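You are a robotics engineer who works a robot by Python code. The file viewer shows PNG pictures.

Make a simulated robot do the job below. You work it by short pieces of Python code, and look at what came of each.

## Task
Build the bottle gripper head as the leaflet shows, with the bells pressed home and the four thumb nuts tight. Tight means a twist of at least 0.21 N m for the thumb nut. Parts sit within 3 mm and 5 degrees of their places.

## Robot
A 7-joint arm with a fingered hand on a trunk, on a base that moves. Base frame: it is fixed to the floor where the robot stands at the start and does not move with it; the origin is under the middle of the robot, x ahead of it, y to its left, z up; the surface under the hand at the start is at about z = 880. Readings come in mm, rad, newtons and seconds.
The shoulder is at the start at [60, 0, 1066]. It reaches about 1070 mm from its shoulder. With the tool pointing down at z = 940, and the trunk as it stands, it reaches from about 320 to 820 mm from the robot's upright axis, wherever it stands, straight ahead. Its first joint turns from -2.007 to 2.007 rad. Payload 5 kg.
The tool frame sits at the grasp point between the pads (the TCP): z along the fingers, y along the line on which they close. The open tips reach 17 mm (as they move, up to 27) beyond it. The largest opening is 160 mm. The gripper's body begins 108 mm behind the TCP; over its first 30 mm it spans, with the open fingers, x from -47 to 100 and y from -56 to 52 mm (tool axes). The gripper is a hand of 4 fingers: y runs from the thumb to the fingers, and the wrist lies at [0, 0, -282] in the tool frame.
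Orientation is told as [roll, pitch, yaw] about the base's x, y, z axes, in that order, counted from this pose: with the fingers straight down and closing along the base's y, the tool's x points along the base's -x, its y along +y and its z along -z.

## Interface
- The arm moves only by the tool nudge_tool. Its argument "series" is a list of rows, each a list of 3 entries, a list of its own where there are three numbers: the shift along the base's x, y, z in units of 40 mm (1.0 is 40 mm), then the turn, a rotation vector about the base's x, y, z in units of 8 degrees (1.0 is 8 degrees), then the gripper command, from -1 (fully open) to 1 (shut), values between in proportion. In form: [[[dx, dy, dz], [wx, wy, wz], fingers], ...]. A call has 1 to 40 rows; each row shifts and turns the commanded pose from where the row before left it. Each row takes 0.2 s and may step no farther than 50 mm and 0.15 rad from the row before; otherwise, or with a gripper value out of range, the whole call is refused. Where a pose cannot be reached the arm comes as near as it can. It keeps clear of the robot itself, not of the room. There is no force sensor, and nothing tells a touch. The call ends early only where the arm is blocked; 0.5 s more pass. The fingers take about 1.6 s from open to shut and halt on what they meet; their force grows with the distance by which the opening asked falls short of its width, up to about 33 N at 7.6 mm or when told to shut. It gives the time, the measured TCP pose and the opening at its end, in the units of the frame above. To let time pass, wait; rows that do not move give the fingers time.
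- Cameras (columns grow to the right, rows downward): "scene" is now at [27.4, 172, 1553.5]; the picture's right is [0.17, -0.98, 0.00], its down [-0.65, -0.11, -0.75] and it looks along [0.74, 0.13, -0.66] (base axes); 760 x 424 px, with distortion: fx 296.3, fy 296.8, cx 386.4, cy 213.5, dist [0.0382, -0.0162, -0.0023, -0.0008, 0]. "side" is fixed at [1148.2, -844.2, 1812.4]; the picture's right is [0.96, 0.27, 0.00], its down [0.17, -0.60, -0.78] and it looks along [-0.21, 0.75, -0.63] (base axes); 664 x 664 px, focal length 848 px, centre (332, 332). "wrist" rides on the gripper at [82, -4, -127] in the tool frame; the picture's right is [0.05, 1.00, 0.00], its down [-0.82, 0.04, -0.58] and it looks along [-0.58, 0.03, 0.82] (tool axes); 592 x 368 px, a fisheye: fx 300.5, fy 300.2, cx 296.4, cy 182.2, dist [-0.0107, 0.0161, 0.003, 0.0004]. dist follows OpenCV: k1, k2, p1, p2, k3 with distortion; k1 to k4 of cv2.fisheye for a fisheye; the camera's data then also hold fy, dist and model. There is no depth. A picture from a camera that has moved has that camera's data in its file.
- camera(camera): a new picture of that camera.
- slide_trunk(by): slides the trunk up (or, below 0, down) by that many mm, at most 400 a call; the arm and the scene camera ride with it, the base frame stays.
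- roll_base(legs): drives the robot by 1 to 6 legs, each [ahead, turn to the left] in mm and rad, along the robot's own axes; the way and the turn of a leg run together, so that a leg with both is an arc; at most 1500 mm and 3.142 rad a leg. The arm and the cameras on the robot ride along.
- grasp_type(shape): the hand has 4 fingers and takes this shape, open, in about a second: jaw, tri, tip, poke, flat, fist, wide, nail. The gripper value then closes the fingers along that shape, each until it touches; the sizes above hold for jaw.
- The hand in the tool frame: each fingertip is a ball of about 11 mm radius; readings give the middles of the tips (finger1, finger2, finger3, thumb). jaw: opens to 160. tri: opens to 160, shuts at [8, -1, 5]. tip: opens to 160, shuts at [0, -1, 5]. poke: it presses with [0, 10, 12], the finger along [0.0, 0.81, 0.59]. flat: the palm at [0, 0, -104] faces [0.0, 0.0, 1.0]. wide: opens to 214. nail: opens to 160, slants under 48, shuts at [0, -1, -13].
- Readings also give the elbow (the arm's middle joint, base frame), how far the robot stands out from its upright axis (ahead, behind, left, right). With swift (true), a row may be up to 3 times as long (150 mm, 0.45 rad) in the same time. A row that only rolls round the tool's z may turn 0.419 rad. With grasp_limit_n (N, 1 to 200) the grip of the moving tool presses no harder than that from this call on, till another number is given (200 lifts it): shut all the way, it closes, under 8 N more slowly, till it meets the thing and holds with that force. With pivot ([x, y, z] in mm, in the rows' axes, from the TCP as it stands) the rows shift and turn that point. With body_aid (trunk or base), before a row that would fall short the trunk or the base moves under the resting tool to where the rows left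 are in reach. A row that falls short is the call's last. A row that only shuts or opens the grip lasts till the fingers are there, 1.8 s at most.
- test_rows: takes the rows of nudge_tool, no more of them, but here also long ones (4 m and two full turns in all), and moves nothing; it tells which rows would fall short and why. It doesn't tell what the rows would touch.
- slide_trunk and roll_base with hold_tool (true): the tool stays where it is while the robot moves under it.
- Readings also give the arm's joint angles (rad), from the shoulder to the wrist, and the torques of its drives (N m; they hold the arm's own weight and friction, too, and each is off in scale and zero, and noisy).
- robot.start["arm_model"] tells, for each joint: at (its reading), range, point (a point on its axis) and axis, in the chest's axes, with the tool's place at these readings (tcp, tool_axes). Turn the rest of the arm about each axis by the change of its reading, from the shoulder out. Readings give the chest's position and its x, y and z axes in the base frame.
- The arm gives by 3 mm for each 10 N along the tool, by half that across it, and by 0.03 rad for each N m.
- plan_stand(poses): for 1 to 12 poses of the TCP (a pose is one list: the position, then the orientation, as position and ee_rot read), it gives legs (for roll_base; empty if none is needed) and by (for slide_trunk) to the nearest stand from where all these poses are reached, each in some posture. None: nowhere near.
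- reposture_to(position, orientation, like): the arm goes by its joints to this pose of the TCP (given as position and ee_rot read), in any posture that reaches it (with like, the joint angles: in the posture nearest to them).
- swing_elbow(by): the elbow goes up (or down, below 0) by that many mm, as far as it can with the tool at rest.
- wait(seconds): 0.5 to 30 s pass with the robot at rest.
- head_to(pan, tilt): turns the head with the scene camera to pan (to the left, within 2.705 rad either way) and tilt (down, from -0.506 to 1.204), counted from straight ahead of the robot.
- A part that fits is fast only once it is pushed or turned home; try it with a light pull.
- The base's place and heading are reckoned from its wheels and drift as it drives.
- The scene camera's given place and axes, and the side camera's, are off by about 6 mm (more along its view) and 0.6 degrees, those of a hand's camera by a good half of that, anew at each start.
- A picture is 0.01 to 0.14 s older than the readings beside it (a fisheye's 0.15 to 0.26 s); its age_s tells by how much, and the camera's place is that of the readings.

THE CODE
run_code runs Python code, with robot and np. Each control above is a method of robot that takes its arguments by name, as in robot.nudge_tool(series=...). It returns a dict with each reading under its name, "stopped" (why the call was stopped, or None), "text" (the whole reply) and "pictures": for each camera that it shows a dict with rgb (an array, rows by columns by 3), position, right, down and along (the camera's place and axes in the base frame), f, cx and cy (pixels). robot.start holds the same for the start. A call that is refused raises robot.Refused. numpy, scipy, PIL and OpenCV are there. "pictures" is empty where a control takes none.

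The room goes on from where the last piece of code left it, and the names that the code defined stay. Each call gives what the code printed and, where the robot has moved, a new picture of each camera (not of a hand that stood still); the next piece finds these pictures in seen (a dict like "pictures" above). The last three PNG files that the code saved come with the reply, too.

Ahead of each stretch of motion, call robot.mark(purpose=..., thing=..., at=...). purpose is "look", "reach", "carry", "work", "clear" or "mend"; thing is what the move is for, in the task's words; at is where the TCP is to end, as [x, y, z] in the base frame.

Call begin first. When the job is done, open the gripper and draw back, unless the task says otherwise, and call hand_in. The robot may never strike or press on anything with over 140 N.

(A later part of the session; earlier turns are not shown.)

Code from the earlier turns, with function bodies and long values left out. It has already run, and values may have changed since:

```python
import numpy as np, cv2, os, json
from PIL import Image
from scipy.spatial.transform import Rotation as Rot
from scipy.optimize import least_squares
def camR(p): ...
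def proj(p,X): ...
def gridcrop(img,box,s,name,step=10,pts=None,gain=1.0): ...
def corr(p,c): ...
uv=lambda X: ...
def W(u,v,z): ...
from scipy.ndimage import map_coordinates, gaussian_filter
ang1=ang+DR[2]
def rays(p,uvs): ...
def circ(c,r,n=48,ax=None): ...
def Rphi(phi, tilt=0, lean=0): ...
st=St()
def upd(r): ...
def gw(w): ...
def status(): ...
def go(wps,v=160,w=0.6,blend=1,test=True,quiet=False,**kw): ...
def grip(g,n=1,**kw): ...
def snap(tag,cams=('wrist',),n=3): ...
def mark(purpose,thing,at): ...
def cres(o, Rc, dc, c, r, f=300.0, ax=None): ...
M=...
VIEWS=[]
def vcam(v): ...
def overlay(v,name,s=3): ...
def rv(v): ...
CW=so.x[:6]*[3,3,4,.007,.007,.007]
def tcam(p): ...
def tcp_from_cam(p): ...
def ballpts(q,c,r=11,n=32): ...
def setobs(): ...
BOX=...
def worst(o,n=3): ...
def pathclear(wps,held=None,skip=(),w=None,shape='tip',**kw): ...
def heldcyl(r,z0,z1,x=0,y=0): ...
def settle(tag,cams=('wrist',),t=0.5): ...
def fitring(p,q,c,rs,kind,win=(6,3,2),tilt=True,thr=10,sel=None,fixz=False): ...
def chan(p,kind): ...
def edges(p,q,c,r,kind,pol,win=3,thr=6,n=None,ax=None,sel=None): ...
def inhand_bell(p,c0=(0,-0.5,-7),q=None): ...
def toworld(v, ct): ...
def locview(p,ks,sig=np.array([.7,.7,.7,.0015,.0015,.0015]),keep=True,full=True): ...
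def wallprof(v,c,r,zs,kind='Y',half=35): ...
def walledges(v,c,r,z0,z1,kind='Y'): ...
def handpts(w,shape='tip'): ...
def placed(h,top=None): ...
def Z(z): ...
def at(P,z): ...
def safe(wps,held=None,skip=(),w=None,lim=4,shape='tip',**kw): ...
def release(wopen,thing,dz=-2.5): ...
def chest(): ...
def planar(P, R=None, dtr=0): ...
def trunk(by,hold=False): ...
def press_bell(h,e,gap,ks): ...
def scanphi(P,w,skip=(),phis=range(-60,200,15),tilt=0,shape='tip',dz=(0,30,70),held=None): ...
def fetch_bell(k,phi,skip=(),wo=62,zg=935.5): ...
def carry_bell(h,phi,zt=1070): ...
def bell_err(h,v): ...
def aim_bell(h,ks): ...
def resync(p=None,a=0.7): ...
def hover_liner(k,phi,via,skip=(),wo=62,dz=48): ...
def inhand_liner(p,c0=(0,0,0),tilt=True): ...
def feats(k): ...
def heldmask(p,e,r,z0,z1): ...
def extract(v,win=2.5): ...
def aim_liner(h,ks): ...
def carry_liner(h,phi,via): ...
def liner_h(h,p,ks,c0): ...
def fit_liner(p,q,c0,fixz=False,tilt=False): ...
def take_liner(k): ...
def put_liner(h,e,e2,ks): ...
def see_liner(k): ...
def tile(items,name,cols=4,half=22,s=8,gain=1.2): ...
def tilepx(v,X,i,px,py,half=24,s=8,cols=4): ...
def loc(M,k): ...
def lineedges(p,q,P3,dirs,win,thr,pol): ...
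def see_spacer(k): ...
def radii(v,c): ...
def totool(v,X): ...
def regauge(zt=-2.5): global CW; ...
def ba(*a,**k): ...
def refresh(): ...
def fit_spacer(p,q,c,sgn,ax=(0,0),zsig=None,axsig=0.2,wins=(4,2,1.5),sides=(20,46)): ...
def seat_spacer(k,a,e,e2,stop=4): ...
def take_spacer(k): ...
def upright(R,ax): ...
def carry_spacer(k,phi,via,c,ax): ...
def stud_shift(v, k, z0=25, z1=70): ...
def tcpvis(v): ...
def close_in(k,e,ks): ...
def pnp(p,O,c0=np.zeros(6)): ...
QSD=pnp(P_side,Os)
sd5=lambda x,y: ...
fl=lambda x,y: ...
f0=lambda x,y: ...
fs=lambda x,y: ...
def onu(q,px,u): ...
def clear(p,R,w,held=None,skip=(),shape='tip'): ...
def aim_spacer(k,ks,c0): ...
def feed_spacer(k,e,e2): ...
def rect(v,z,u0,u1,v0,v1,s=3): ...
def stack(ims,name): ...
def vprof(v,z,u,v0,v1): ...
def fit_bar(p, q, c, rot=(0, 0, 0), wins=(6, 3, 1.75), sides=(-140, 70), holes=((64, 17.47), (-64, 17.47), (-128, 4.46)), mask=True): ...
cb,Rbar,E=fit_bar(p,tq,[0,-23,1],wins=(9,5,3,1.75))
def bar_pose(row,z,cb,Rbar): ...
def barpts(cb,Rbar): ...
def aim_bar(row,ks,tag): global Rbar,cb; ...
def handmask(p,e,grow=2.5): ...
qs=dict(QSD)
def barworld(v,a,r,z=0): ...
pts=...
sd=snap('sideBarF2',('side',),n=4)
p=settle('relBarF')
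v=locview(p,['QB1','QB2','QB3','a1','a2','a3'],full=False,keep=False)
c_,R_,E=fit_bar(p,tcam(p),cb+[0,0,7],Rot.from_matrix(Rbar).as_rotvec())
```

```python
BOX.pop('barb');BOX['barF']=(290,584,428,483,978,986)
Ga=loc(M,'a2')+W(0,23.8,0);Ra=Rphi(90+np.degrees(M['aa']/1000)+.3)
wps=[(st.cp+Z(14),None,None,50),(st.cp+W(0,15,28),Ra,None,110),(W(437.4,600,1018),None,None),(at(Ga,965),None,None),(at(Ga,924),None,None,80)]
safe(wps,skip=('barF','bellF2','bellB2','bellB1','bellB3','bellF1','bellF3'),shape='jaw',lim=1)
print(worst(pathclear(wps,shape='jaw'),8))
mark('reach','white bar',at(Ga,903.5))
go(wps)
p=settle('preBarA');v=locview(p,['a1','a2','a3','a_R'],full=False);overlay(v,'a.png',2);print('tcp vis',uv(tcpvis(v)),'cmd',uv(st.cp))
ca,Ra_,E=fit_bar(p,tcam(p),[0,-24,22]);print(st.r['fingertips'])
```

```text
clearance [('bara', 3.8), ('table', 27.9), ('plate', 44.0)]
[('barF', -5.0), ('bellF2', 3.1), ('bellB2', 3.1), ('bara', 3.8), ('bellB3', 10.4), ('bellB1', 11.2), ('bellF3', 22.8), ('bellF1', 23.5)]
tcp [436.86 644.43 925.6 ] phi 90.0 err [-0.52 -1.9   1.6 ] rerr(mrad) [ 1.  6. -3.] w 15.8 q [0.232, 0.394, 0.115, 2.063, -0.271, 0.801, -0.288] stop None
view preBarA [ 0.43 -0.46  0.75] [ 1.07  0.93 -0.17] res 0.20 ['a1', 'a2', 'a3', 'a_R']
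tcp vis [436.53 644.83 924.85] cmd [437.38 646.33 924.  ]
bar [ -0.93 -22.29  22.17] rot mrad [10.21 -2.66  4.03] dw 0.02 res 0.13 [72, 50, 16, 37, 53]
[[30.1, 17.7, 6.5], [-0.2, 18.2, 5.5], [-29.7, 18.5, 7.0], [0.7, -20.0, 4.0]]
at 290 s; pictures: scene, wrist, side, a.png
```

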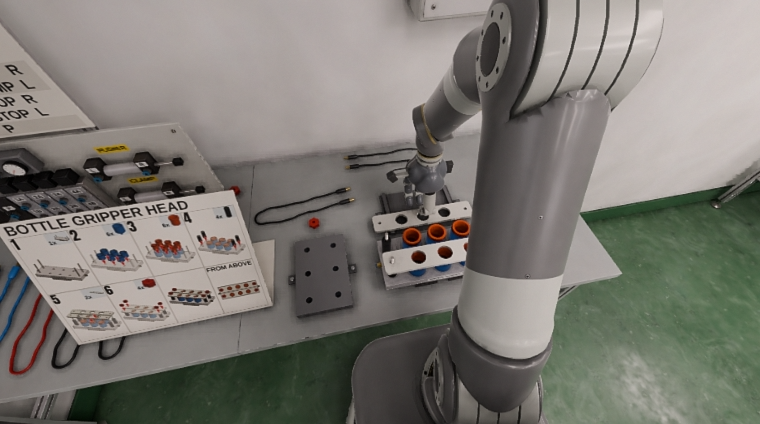

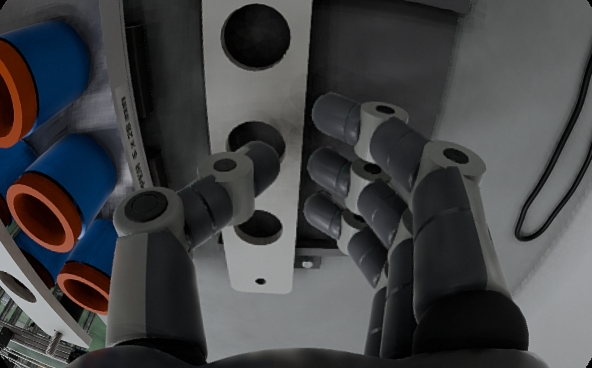

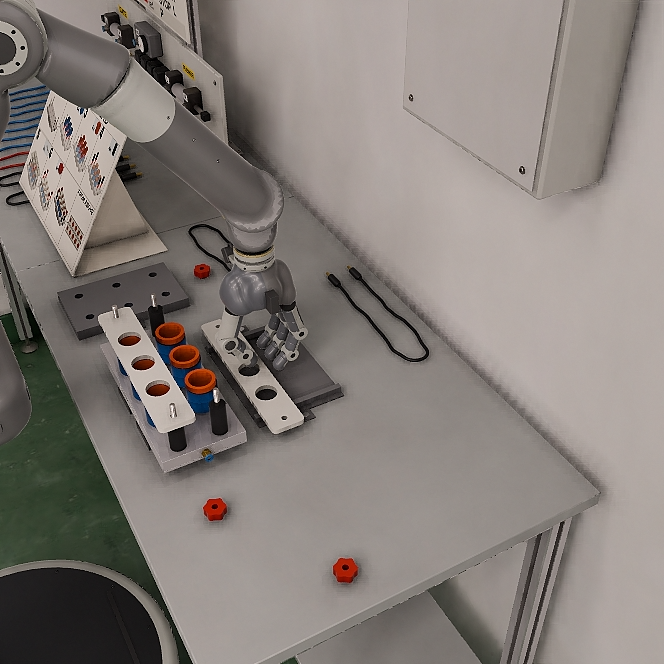

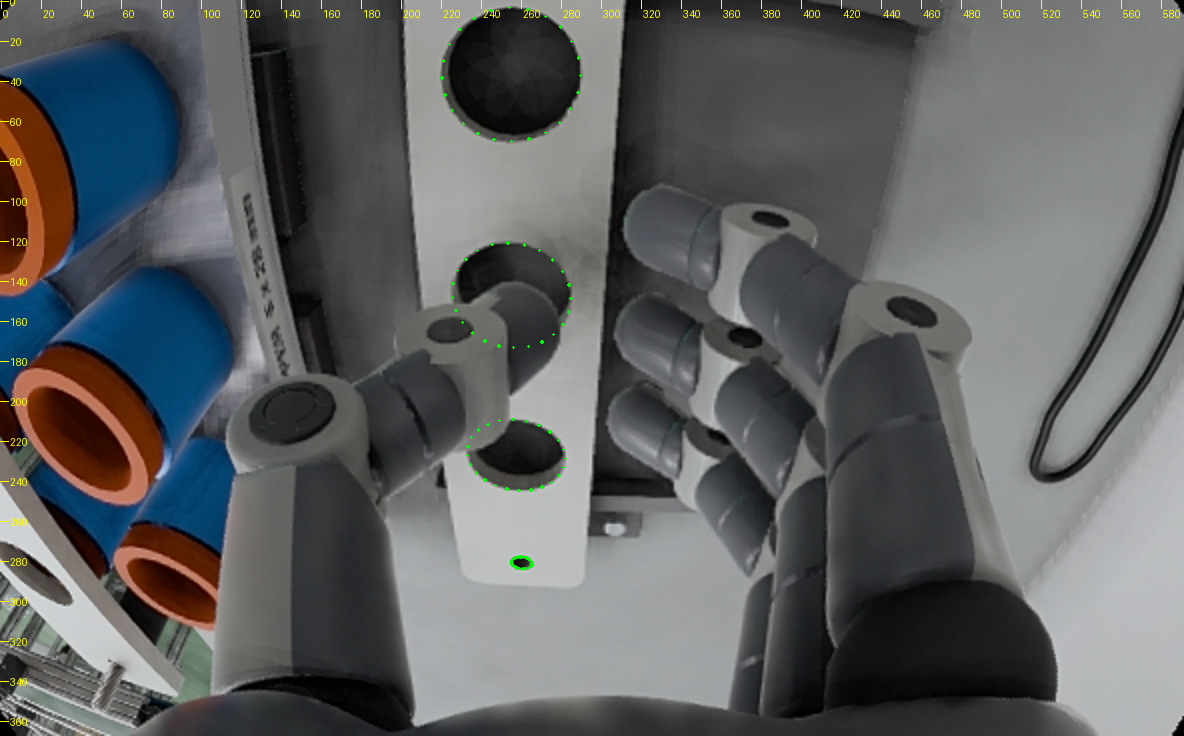

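```python
_loc4=loc
def loc(M,k):
    X=_loc4(M,k)
    return at(X,M['pz']+59.9) if k[0]=='b' else X
M['bu'],M['bv'],M['ba']=436.3,455.75,-6.0
print([uv(loc(M,k)) for k in('sFL','sFR','b_L','b_R')])
Gg=at(st.cp+W(.5,.8,0),903.4)
go([(at(Gg,919),None,None,15),(Gg,None,None,22)])
assert st.p[2]-st.cp[2]<2.5
grip(1)
cb=np.array([.6,-23.6,.2]);Rbar=rv([.033,-.002,0.0005])
Hh,Rh=bar_pose('B',1021.5,cb,Rbar);print(uv(Hh))
mark('carry','white bar',at(Hh,987))
wps=[(st.cp+Z(8),None,None,20),(st.cp+Z(40),None,None,80),(W(437.4,640,1005),Rh,None),(W(437.4,610,1032),None,None),(at(Hh,1032)+W(0,22,0),None,None),(Hh,None,None,70)]
safe(wps,held=barpts(cb,Rbar),skip=('bara',),shape='jaw',w=8)
go(wps)
for x in VIEWS: x['ks0']=x['ks']
BOX.pop('bara')
v,e=aim_bar('B',['QB1','b1','b2','b3'],'hoverBarB')
```

```text
[array([ 308.52,  455.94, 1007.94]), array([ 564.52,  454.91, 1007.94]), array([308.3 , 456.52, 985.84]), array([564.3 , 454.98, 985.84])]
tcp [437.1  645.85 904.1 ] phi 90.0 err [-0.77 -1.27  0.7 ] rerr(mrad) [ 1.  6. -3.] w 15.8 q [0.229, 0.436, 0.11, 2.068, -0.264, 0.745, -0.269] stop None
tcp [437.03 645.92 903.7 ] phi 90.0 err [-0.85 -1.21  0.3 ] rerr(mrad) [ 3.  6. -3.] w 6.8 q [0.23, 0.436, 0.11, 2.068, -0.262, 0.744, -0.269] stop None
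tips [[30.0, 11.7, 6.0], [-0.6, 12.3, 6.5], [-30.0, 12.1, 5.9], [-0.4, -14.4, 3.3]]
[ 437.86  543.1  1022.48]
clearance [('sBL', 5.5), ('sBR', 5.5), ('table', 8.2)]
tcp [ 438.46  541.69 1023.1 ] phi 89.6 err [ 0.6  -1.41  0.62] rerr(mrad) [-2. -1. -4.] w 6.9 q [0.274, -0.024, 0.098, 2.304, -0.246, 0.969, -0.438] stop None
bar [  0.01 -22.51  -0.27] rot mrad [50.18  1.51 -2.46] dw -0.01 res 0.14 [65, 59, 16, 10, 35]
view hoverBarB [ 1.13 -0.25 -0.34] [ 0.1   1.73 -1.6 ] res 0.16 ['QB1', 'QB1', 'b1', 'b2']
L stud - hole bottom [-1.04  0.27 -6.22] top [-1.05  0.11]
R stud - hole bottom [-1.04 -0.35 -5.91] top [-1.05 -0.51]
tracking [ 0.07 -0.97 -0.06]
at 296 s; pictures: scene, wrist, side, a.png
```

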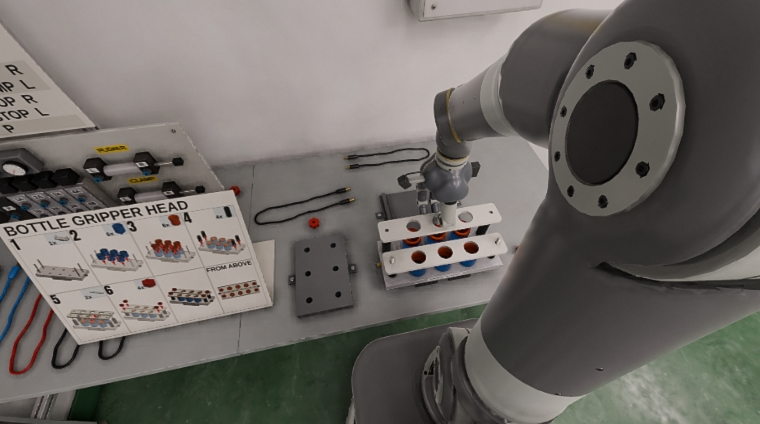

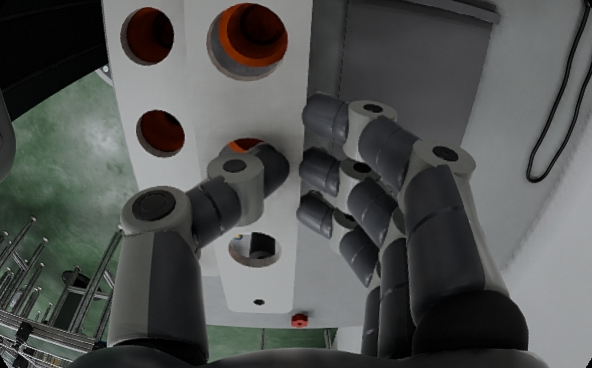

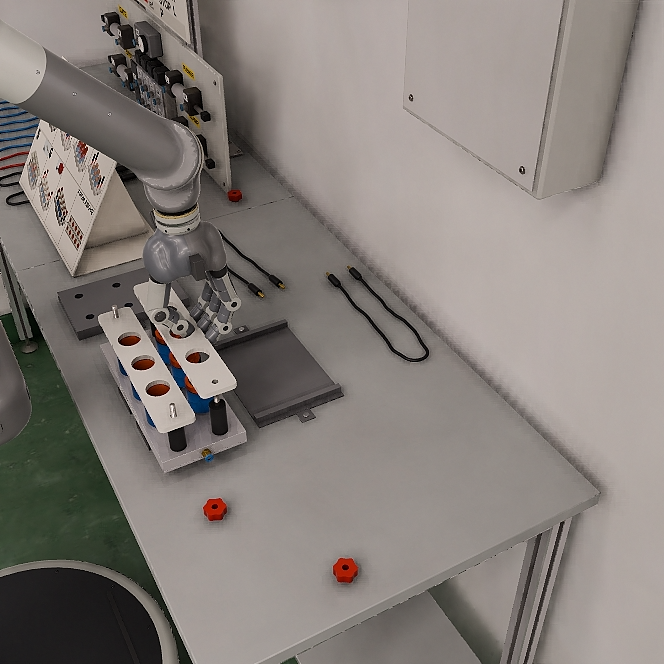

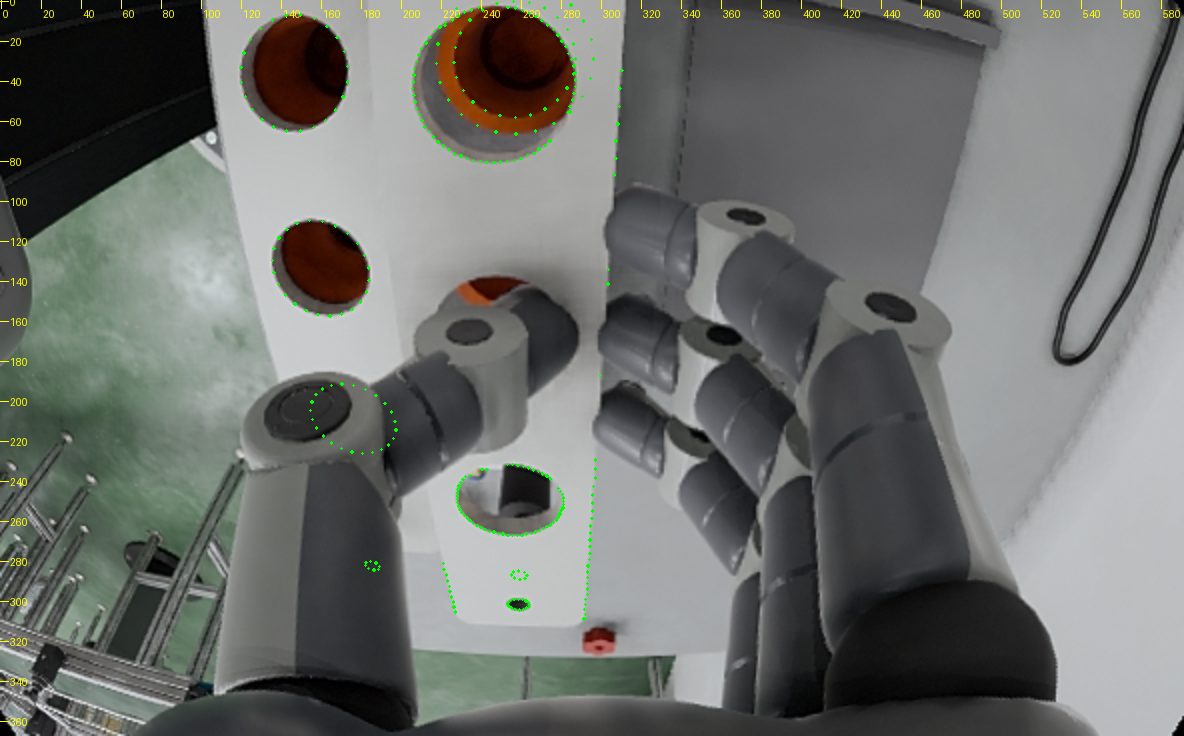

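```python
sd=snap('sideBarB',('side',),n=8)
for nm,c,r in(('smallR',toworld(v,cb+Rbar@[-128,0,0]),4.46),('big',toworld(v,cb+Rbar@[-64,0,0]),17.47),('b3',loc(M,'b3'),17.47),('b2',loc(M,'b2'),17.47),('b1',loc(M,'b1'),17.47)):
    c2,ax,res,n=fitring(sd,qs,c,[(r,1)],'Y',win=(2.5,1.5),tilt=False,fixz=True,thr=6);print(nm,uv(c2-c),res,n)
go([(st.cp+W(-.9,0.1,-3),rv([0,0,-.002])@st.cR,None,10),(st.cp+W(-.9,0.1,-12.5),None,None,12)])
v,e=aim_bar('B',['QB1','b1','b2','b3'],'feedBarB')
```

```text
smallR [ 0.68  0.17 -0.  ] 0.019757972363178403 19
big [ 0.17  0.17 -0.  ] 0.04045271516202259 25
b3 [-0.11  0.1  -0.  ] 0.020471914656378293 34
b2 [-0.24  0.04 -0.  ] 0.030784609458738947 32
b1 [-0.39  0.11 -0.  ] 0.02848909746741133 29
tcp [ 436.22  543.26 1011.1 ] phi 89.5 err [-0.74  0.05  1.12] rerr(mrad) [-4. -3. -3.] w 6.9 q [0.271, -0.002, 0.101, 2.318, -0.237, 0.929, -0.417] stop None
bar [  0.03 -22.72   0.11] rot mrad [38.89  0.91 -1.56] dw 0.02 res 0.14 [63, 57, 11, 36, 36]
view feedBarB [ 0.76 -0.64 -0.58] [ 0.64  1.32 -1.24] res 0.12 ['QB1', 'b1', 'b2']
L stud - hole bottom [ 0.94 -0.47  5.53] top [ 0.92 -0.53]
R stud - hole bottom [ 0.94 -0.62  6.05] top [ 0.93 -0.69]
tracking [-0.96 -0.47  0.99]
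at 299 s; pictures: scene, wrist, side, a.png
```

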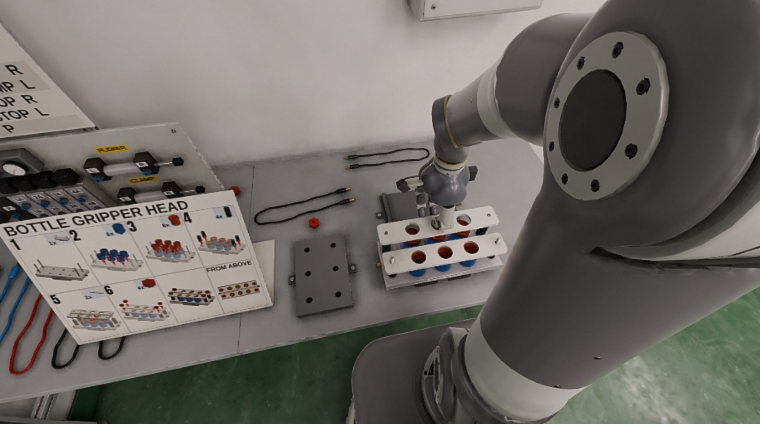

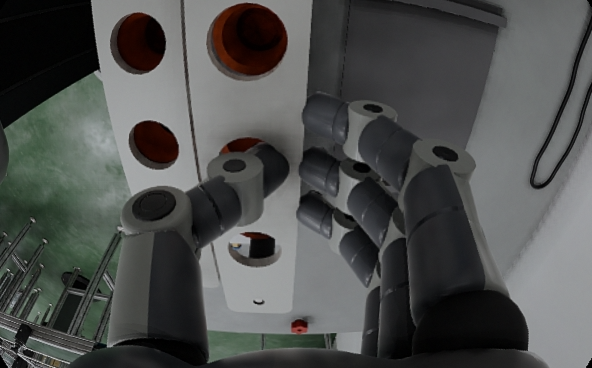

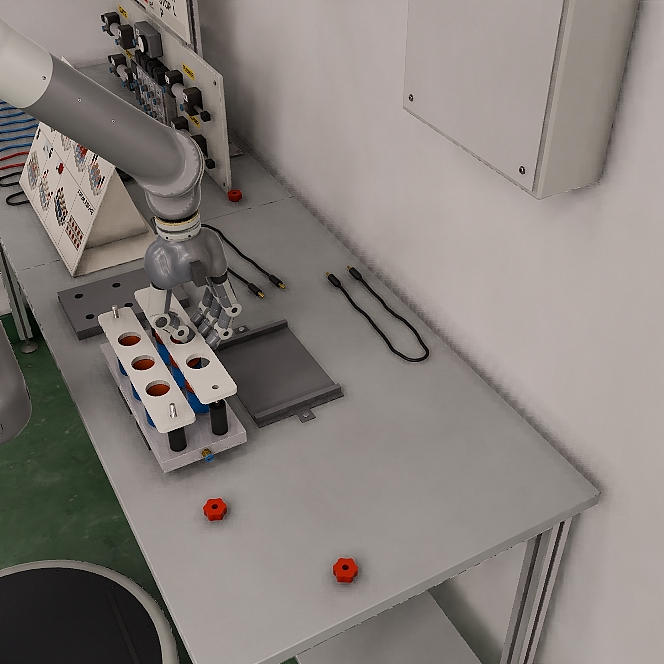

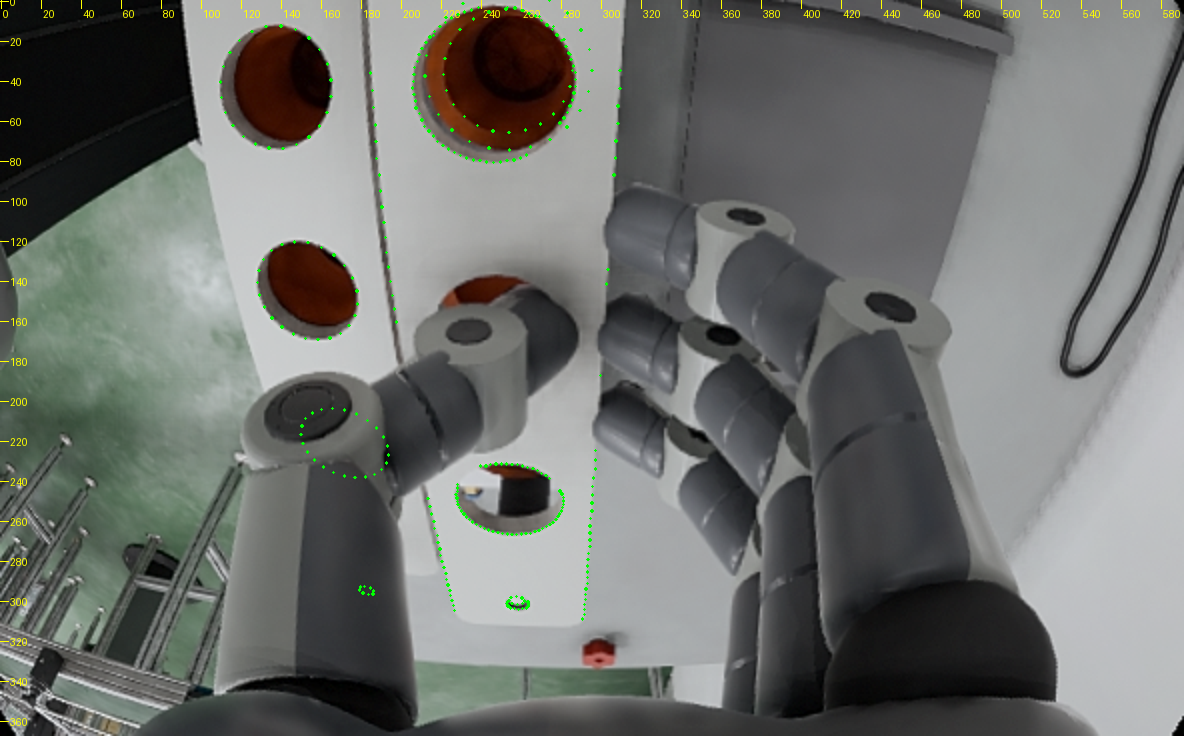

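```python
go([(st.cp+W(.7,-.4,-5),None,None,18),(st.cp+W(.7,-.4,-22),None,None,20)])
if st.p[2]-st.cp[2]<3:
    release(15,'white bar',dz=.5)
p=settle('relBarB');status();print(st.r['fingertips'])
v=locview(p,['b1','b2','b3'],full=False,keep=False)
c_,R_,E=fit_bar(p,tcam(p),cb+[0,0,2],Rot.from_matrix(Rbar).as_rotvec())
for a in(128,0,-128): print(uv(toworld(v,c_+R_@[a,0,0]))-[0,0,M['pz']])
gridcrop(p['rgb'],(120,0,440,368),3,'c.png',20,E,1.4)
sd=snap('sideBarB2',('side',),n=6);gridcrop(sd['rgb'],(90,280,250,480),6,'b.png',10,None,1.2)
```

```text
tcp [437.6  541.81 988.4 ] phi 89.7 err [-0.05 -0.99  0.42] rerr(mrad) [-5. -5.  0.] w 7.0 q [0.269, 0.04, 0.098, 2.34, -0.223, 0.853, -0.393] stop None
open 13.3
tcp [437.39 542.02 987.9 ] phi 89.7 err [-0.27 -0.79 -0.58] rerr(mrad) [-5. -3.  0.] w 15.0 q [0.271, 0.042, 0.098, 2.342, -0.22, 0.848, -0.393] stop None
[[29.7, 17.2, 5.6], [-0.2, 18.5, 5.8], [-30.5, 17.6, 5.9], [0.3, -20.4, 4.1]]
view relBarB [-0.32  0.85  0.87] [-0.52  0.69 -0.61] res 0.14 ['b1', 'b2']
bar [  0.11 -22.46   1.14] rot mrad [32.34  3.99  1.28] dw 0.07 res 0.14 [68, 66, 9, 34, 51]
[309.74 520.24  60.77]
[437.73 519.39  60.27]
[565.73 518.55  59.76]
at 302 s; pictures: scene, wrist, side, c.png, b.png
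```

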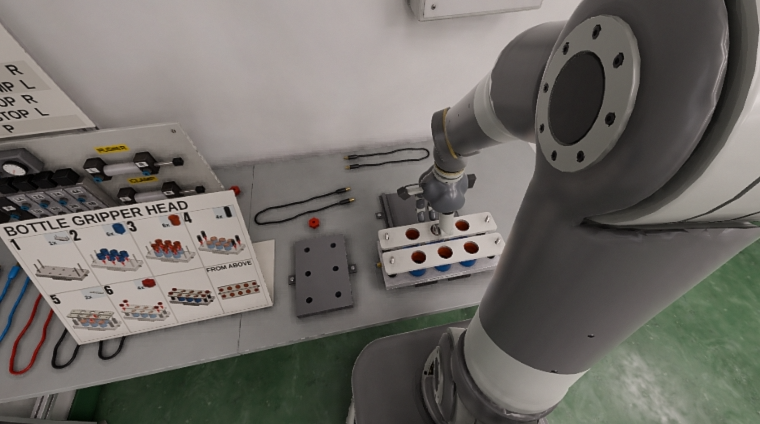

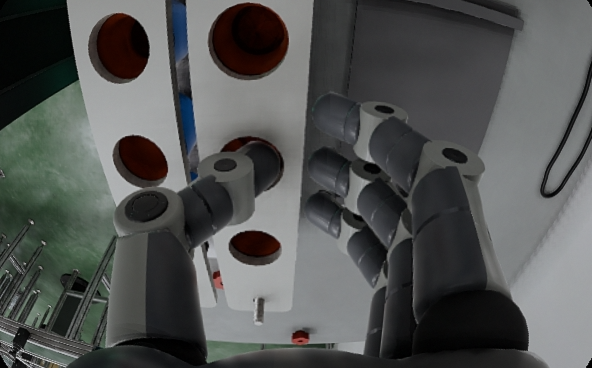

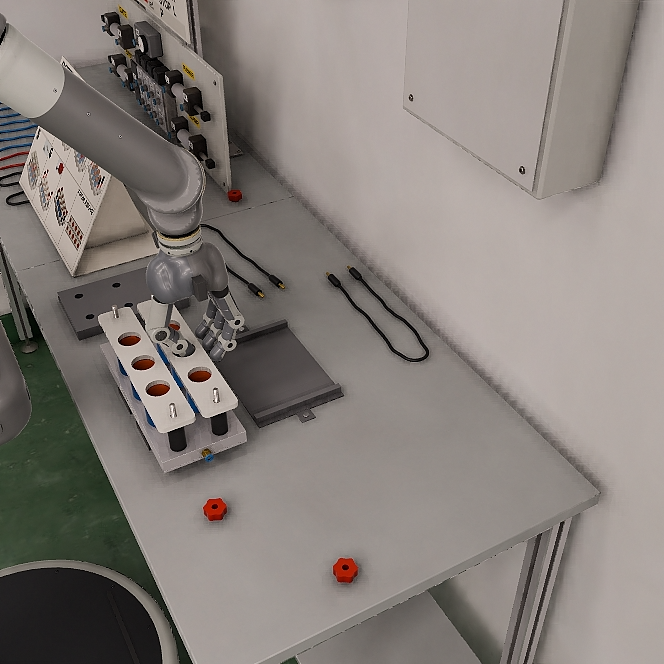

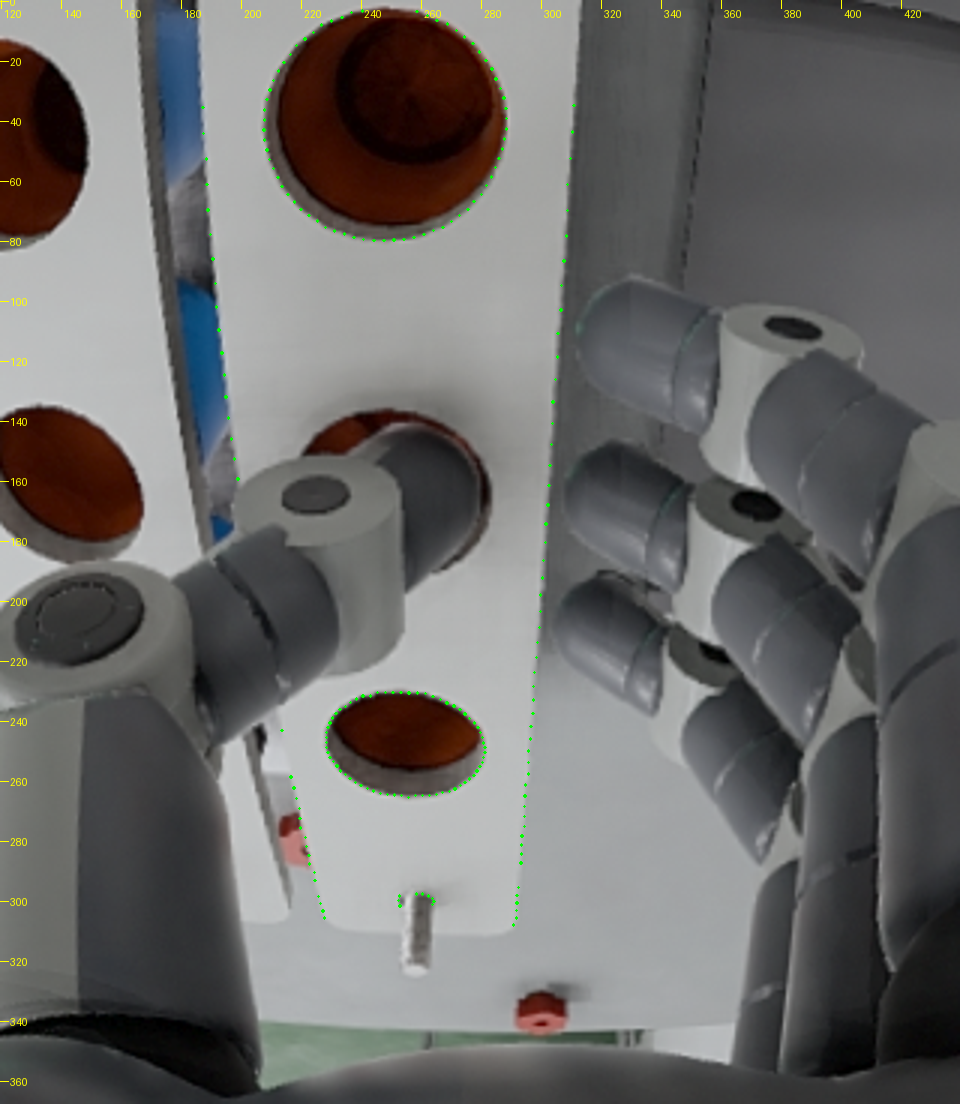

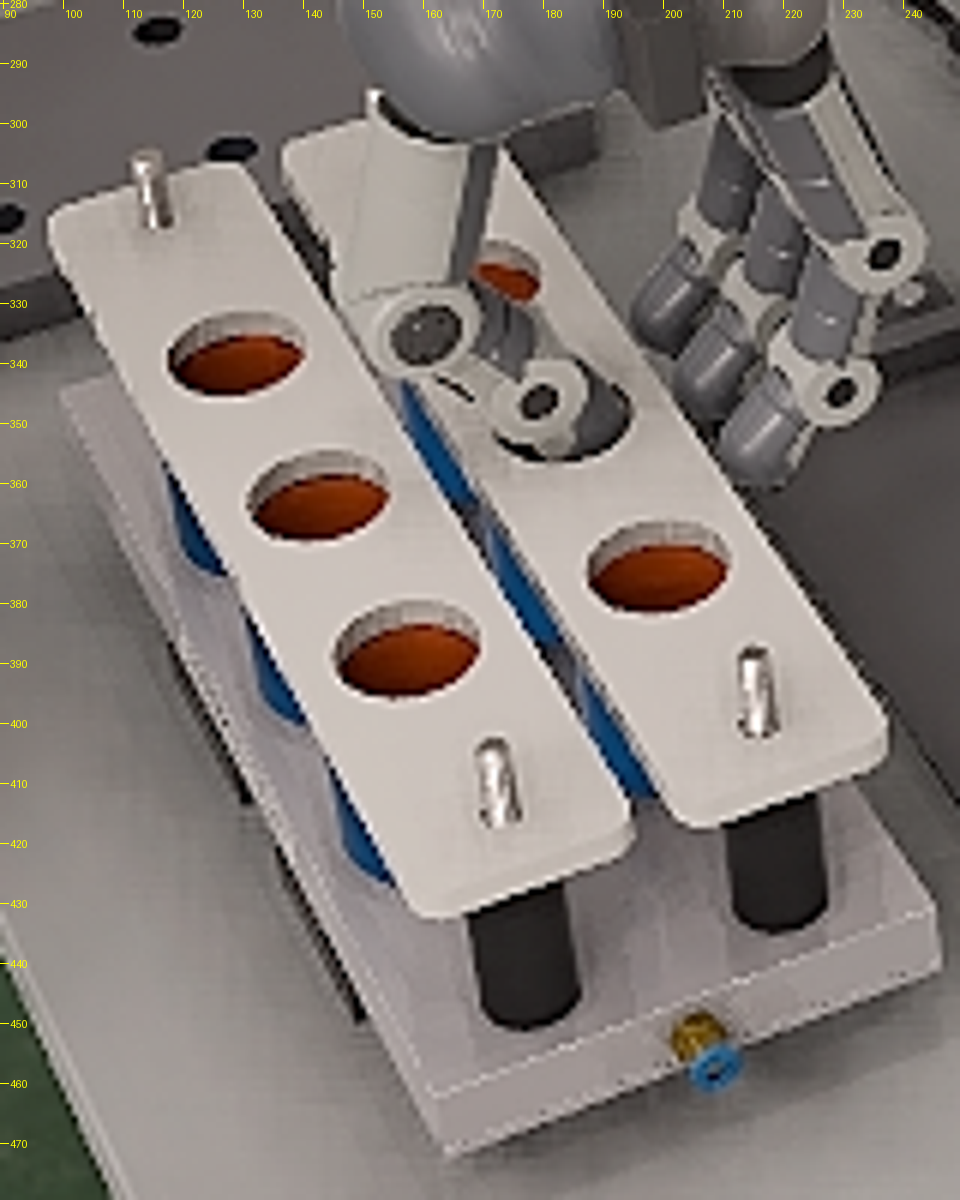

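```python
M['au'],M['av'],M['aa']=437.2,519.45,-5.5
for x in VIEWS: x['E']=[e for e in x['E'] if e[0][0]!='a' and not(e[0][0]=='b' and x['p']['tag'] not in('hoverBarB','feedBarB'))]
_loc5=loc
def loc(M,k):
    X=_loc4(M,k)
    return at(X,M['pz']+59.9) if k[0] in 'ab' else X
BOX['barB']=(290,584,492,547,978,986)
# closest wrist views of each nut
items=[]
for k in ['na','nb','nc','nd']:
    c=loc(M,k);best=[]
    for x in VIEWS:
        q=vcam(x);px=proj(q,c)[0]
        if 15<px[0]<577 and 15<px[1]<340 and (c-q['position'])@q['along']>0:
            r_,g_,b_=x['p']['rgb'][int(px[1])+3,int(px[0])+5].astype(float)
            if r_>1.5*g_: best.append((np.linalg.norm(c-q['position']),len(best),x))
    best.sort();print(k,[(round(b[0]),b[2]['p']['tag']) for b in best[:4]])
    items+=[(b[2],c-Z(5),None) for b in best[:3]]
tile(items,'a.png',cols=4,half=32,s=6,gain=1.4)
ims=[rect(dict(qs,rgb=sd['rgb']),898,uv(loc(M,k))[0]-35,uv(loc(M,k))[0]+35,uv(loc(M,k))[1]-35,uv(loc(M,k))[1]+35,6) for k in['na','nb','nc','nd']]
o=Image.new('RGB',(420*4,420));[o.paste(im,(420*i,0)) for i,im in enumerate(ims)];o.save('b.png')
```

```text
na [(313, 'pressF3'), (315, 'pullF3'), (315, 'inF3'), (321, 'nearF3')]
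nb [(357, 'preoa'), (499, 'hoverF3'), (548, 'feedBarB'), (554, 'feedBarF')]
nc [(290, 'preoe'), (409, 'hoverSsFL'), (409, 'hoverSsFL'), (412, 'tip')]
nd []
at 302 s; pictures: a.png, b.png
```

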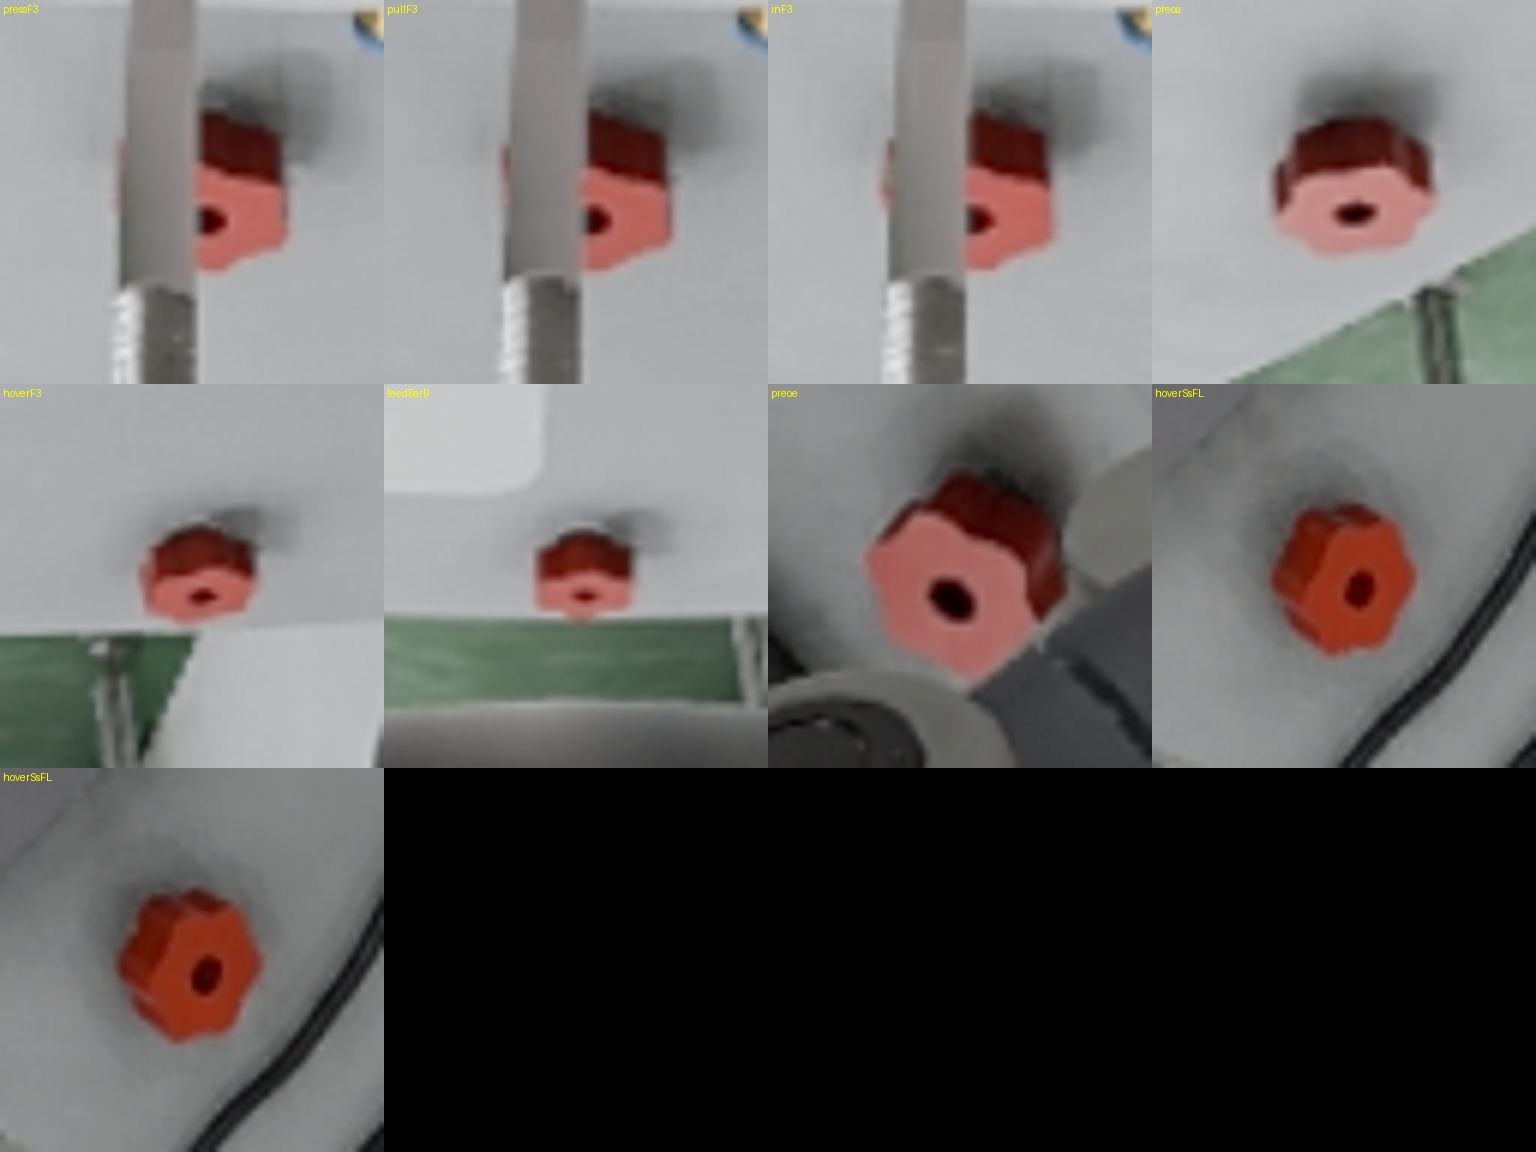

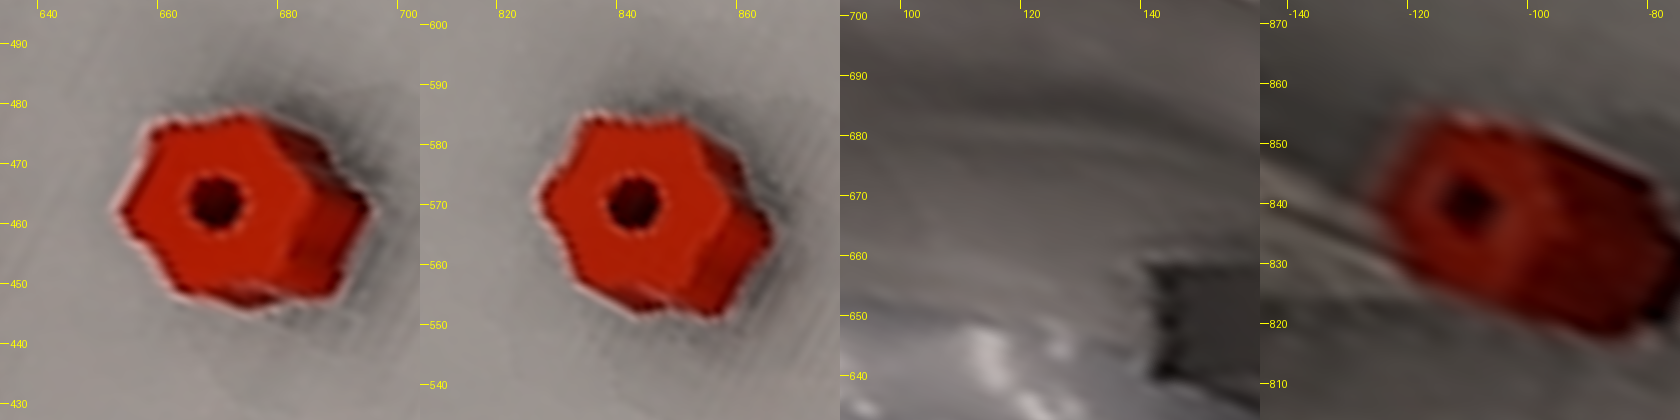

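```python
def cedges(p,q,P3,dirs,win,thr):
    if '_c3' not in p:
        a=gaussian_filter(p['rgb'].astype(np.float32),(.5,.5,0));Y=a@np.array([.299,.587,.114]);p['_c3']=[Y,.45*(a[...,0]-Y)]
    P=proj(q,P3);N=proj(q,P3+dirs*.5)-P;N/=np.linalg.norm(N,axis=1)[:,None]
    s=np.arange(-win-1,win+1.01,0.25);G=P[:,None,:]+s[None,:,None]*N[:,None,:]
    I=np.array([map_coordinates(c,[G[...,1],G[...,0]],order=1,mode='nearest') for c in p['_c3']]);D=np.linalg.norm(I[:,:,4:]-I[:,:,:-4],axis=0);sd=s[2:-2];k=D.argmax(1);out=[]
    for i in range(len(P)):
        j=k[i]
        if j<3 or j>len(sd)-4 or D[i,j]<thr: continue
        ww=np.clip(D[i,j-3:j+4]-0.5*D[i,j],0,None);out.append(P[i]+N[i]*(ww@sd[j-3:j+4])/ww.sum())
    return np.array(out).reshape(-1,2)
NS=[15.1,1.2]
def star(ph,n=96,sh=None):
    r0,a=NS if sh is None else sh;t=np.arange(n)*2*np.pi/n;r=r0+a*np.cos(6*(t-ph));P=np.c_[r*np.cos(t),r*np.sin(t),0*t];T=np.roll(P,-1,0)-np.roll(P,1,0);N=np.c_[T[:,1],-T[:,0],0*t]
    return P,N/np.linalg.norm(N,axis=1)[:,None]
def fit_nut(p,q,c,ph=None,ax=(0,0),zsig=.5,axsig=.002,free=False,wins=(4,2.5,1.5),mask=True,bore=True,quiet=False):
    # top face of a nut in the frame of camera q: centre, tilt, angle of a lobe
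    o=q['position'];Rc=camR(q);z0=c[2];best=None
    for ph0 in([ph] if ph is not None else np.radians([0,15,30,45])):
        x=np.r_[c,ax,ph0,NS].astype(float)
        for wn in wins:
            Rn=rv([-x[4],x[3],0]);P,N=star(x[5],sh=x[6:]);e1=cedges(p,q,x[:3]+P@Rn.T,N@Rn.T,wn,5)
            if mask and len(e1): e1=e1[handmask(p,e1,.8)]
            e2=edges(p,q,x[:3],M['r_nb'],'Y',1,min(wn,3),5,ax=x[3:5],n=24) if bore else np.zeros((0,2))
            R1=rays(p,e1);R2=rays(p,e2) if len(e2) else np.zeros((0,3))
            def f(x):
                Rn=rv([-x[4],x[3],0]);d=R1@Rc.T@Rn;ol=(o-x[:3])@Rn;t=-ol[2]/d[:,2];X=ol+d*t[:,None];rho=np.hypot(X[:,0],X[:,1]);th=np.arctan2(X[:,1],X[:,0])
                tg=np.c_[-np.sin(th),np.cos(th),0*th];m=np.cross(d,tg);m/=np.linalg.norm(m,axis=1)[:,None];k=np.abs((m*X).sum(1)/rho)
                return np.concatenate([(rho-x[6]-x[7]*np.cos(6*(th-x[5])))*k/np.abs(t)*p['f'],cres(o,Rc,R2,x[:3],M['r_nb'],p['f'],x[3:5]),np.repeat((x[2]-z0)/zsig*.1,9),np.repeat((x[3:5]-ax)/axsig*.1,9),np.repeat((x[6:]-NS)*(.01 if free else 3),9)])
            so=least_squares(f,x,loss='cauchy',f_scale=max(.35,wn/4),x_scale=[1,1,1,.03,.03,.03,1,1]);x=so.x
        rr=so.fun[:len(e1)+len(e2)];sc=(np.abs(rr)<.5).sum()
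        if best is None or sc>best[0]: best=(sc,x,np.median(np.abs(rr)),np.vstack([e1,e2]))
    sc,x,res,E=best
    if not quiet: print('nut',x[:3] if abs(x[2])<200 else uv(x[:3]),'tilt',np.degrees(x[3:5]),'lobe %.1f'%((np.degrees(x[5]-(0 if abs(x[2])<200 else ang1)))%60),'shape',x[6:],'res %.2f'%res,sc,len(E))
    return x[:3],x[3:5],x[5],E
for k in('na','nb'): fit_nut(sd,qs,loc(M,k),free=True,mask=False,wins=(2.5,1.5))
for x in VIEWS:
    if x['p']['tag']=='preoa': fit_nut(x['p'],vcam(x),loc(M,'nb'),free=True,wins=(2.5,1.5))
    if x['p']['tag'] in('preoe','hoverSsFL'): fit_nut(x['p'],vcam(x),loc(M,'nc'),free=True,wins=(2.5,1.5))
fit_nut(sd,qs,loc(M,'nd'),mask=False,wins=(2,1.5));
```

```text
nut [669.97 463.34 898.05] tilt [ 0. -0.] lobe 38.0 shape [14.74 -1.14] res 0.12 103 107
nut [843.12 570.03 898.05] tilt [-0.    0.01] lobe 57.2 shape [14.69  1.23] res 0.14 103 111
nut [125.17 667.   898.05] tilt [-0.02 -0.01] lobe 55.8 shape [14.89 -1.02] res 0.12 64 71
nut [843.04 569.5  897.97] tilt [ 0.01 -0.03] lobe 57.1 shape [14.86  1.14] res 0.12 108 114
nut [125.8  667.09 898.06] tilt [0.02 0.04] lobe 56.4 shape [14.75 -1.02] res 0.14 101 110
nut [125.12 667.34 898.02] tilt [0.03 0.01] lobe 55.8 shape [14.7  -1.07] res 0.09 104 111
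nut [-109.8  839.2  898. ] tilt [0.   0.03] lobe 48.9 shape [15.09  1.2 ] res 0.18 101 113
at 302 s; pictures: none, as the robot has not moved
```

```python
NS=[14.8,1.15];LOBE=dict(na=8.,nb=57.,nc=26.,nd=49.)
M['nau'],M['nav']=669.4,462.8;M['nbu'],M['nbv']=842.8,569.6
Pn=loc(M,'na')
wps=[(st.cp+Z(14),None,None,50),(st.cp+W(8,0,44),Rphi(86),None,110)]
print(worst(pathclear(wps,shape='jaw'),8),worst(clear(wps[-1][0],wps[-1][1],160),4))
go(wps)
mark('reach','thumb nut',at(Pn,899))
upd(robot.grasp_type(shape='tip'));st.g=-1
Rn=Rphi(38);Hn=at(Pn,928)+Rn[:,1]*.7
wps=[(W(600,490,1040),Rphi(55),gw(44),130),(W(660,467,1005),Rn,None),(Hn,None,None,110)]
safe(wps)
go(wps)
def see_nut(k,tag):
    p=settle(tag);tq=tcam(p);tp,Rt=tcp_from_cam(p);q=corr(p,CW)
    c,ax,ph,E=fit_nut(p,q,loc(M,k),np.radians(LOBE[k])+ang1,wins=(7,4,2.5,1.5),zsig=2.)
    print('nut from tcp',uv(c-tp),'cmd',uv(c-st.cp));x0,y0=proj(q,c)[0].astype(int)
    gridcrop(p['rgb'],(x0-70,y0-60,x0+70,y0+60),7,'c.png',10,E,1.4);return p,c,ph
p,c,ph=see_nut('na','preNa');print(st.r['fingertips'],st.r['joint torques'])
```

```text
[('barB', -11.0), ('bellB2', -3.0), ('bellB3', 20.0), ('bellB1', 20.7), ('barF', 21.7), ('bellF2', 29.6), ('plate', 49.0), ('bellF3', 53.9)] [('barF', 31.3), ('bellF2', 39.3), ('barB', 47.9), ('bellF3', 52.3)]
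tcp [ 443.39  542.25 1034.4 ] phi 86.0 err [-2.27 -0.55  1.92] rerr(mrad) [ 0.  6. -1.] w 15.0 q [0.279, -0.017, 0.086, 2.264, -0.272, 1.049, -0.414] stop None
clearance [('sFR', 15.8), ('na', 16.5), ('barF', 17.8)]
tcp [667.7  461.78 927.1 ] phi 38.1 err [-2.25 -1.45 -0.9 ] rerr(mrad) [-4.  3.  1.] w 44.3 q [0.604, 0.278, -0.225, 2.246, -0.087, 0.731, -0.188] stop None
nut [670.38 463.35 897.24] tilt [-0.02 -0.02] lobe 8.6 shape [14.78  1.17] res 0.15 113 119
nut from tcp [  1.17   2.24 -29.2 ] cmd [  0.43   0.12 -30.76]
[[30.2, 124.9, -15.2], [0.1, 32.0, 6.4], [-30.0, 124.4, -15.3], [-0.8, -34.5, 4.0]] [-0.11, -11.73, -2.41, -6.23, -0.06, -0.05, -0.13]
at 308 s; pictures: scene, wrist, side, c.png
```

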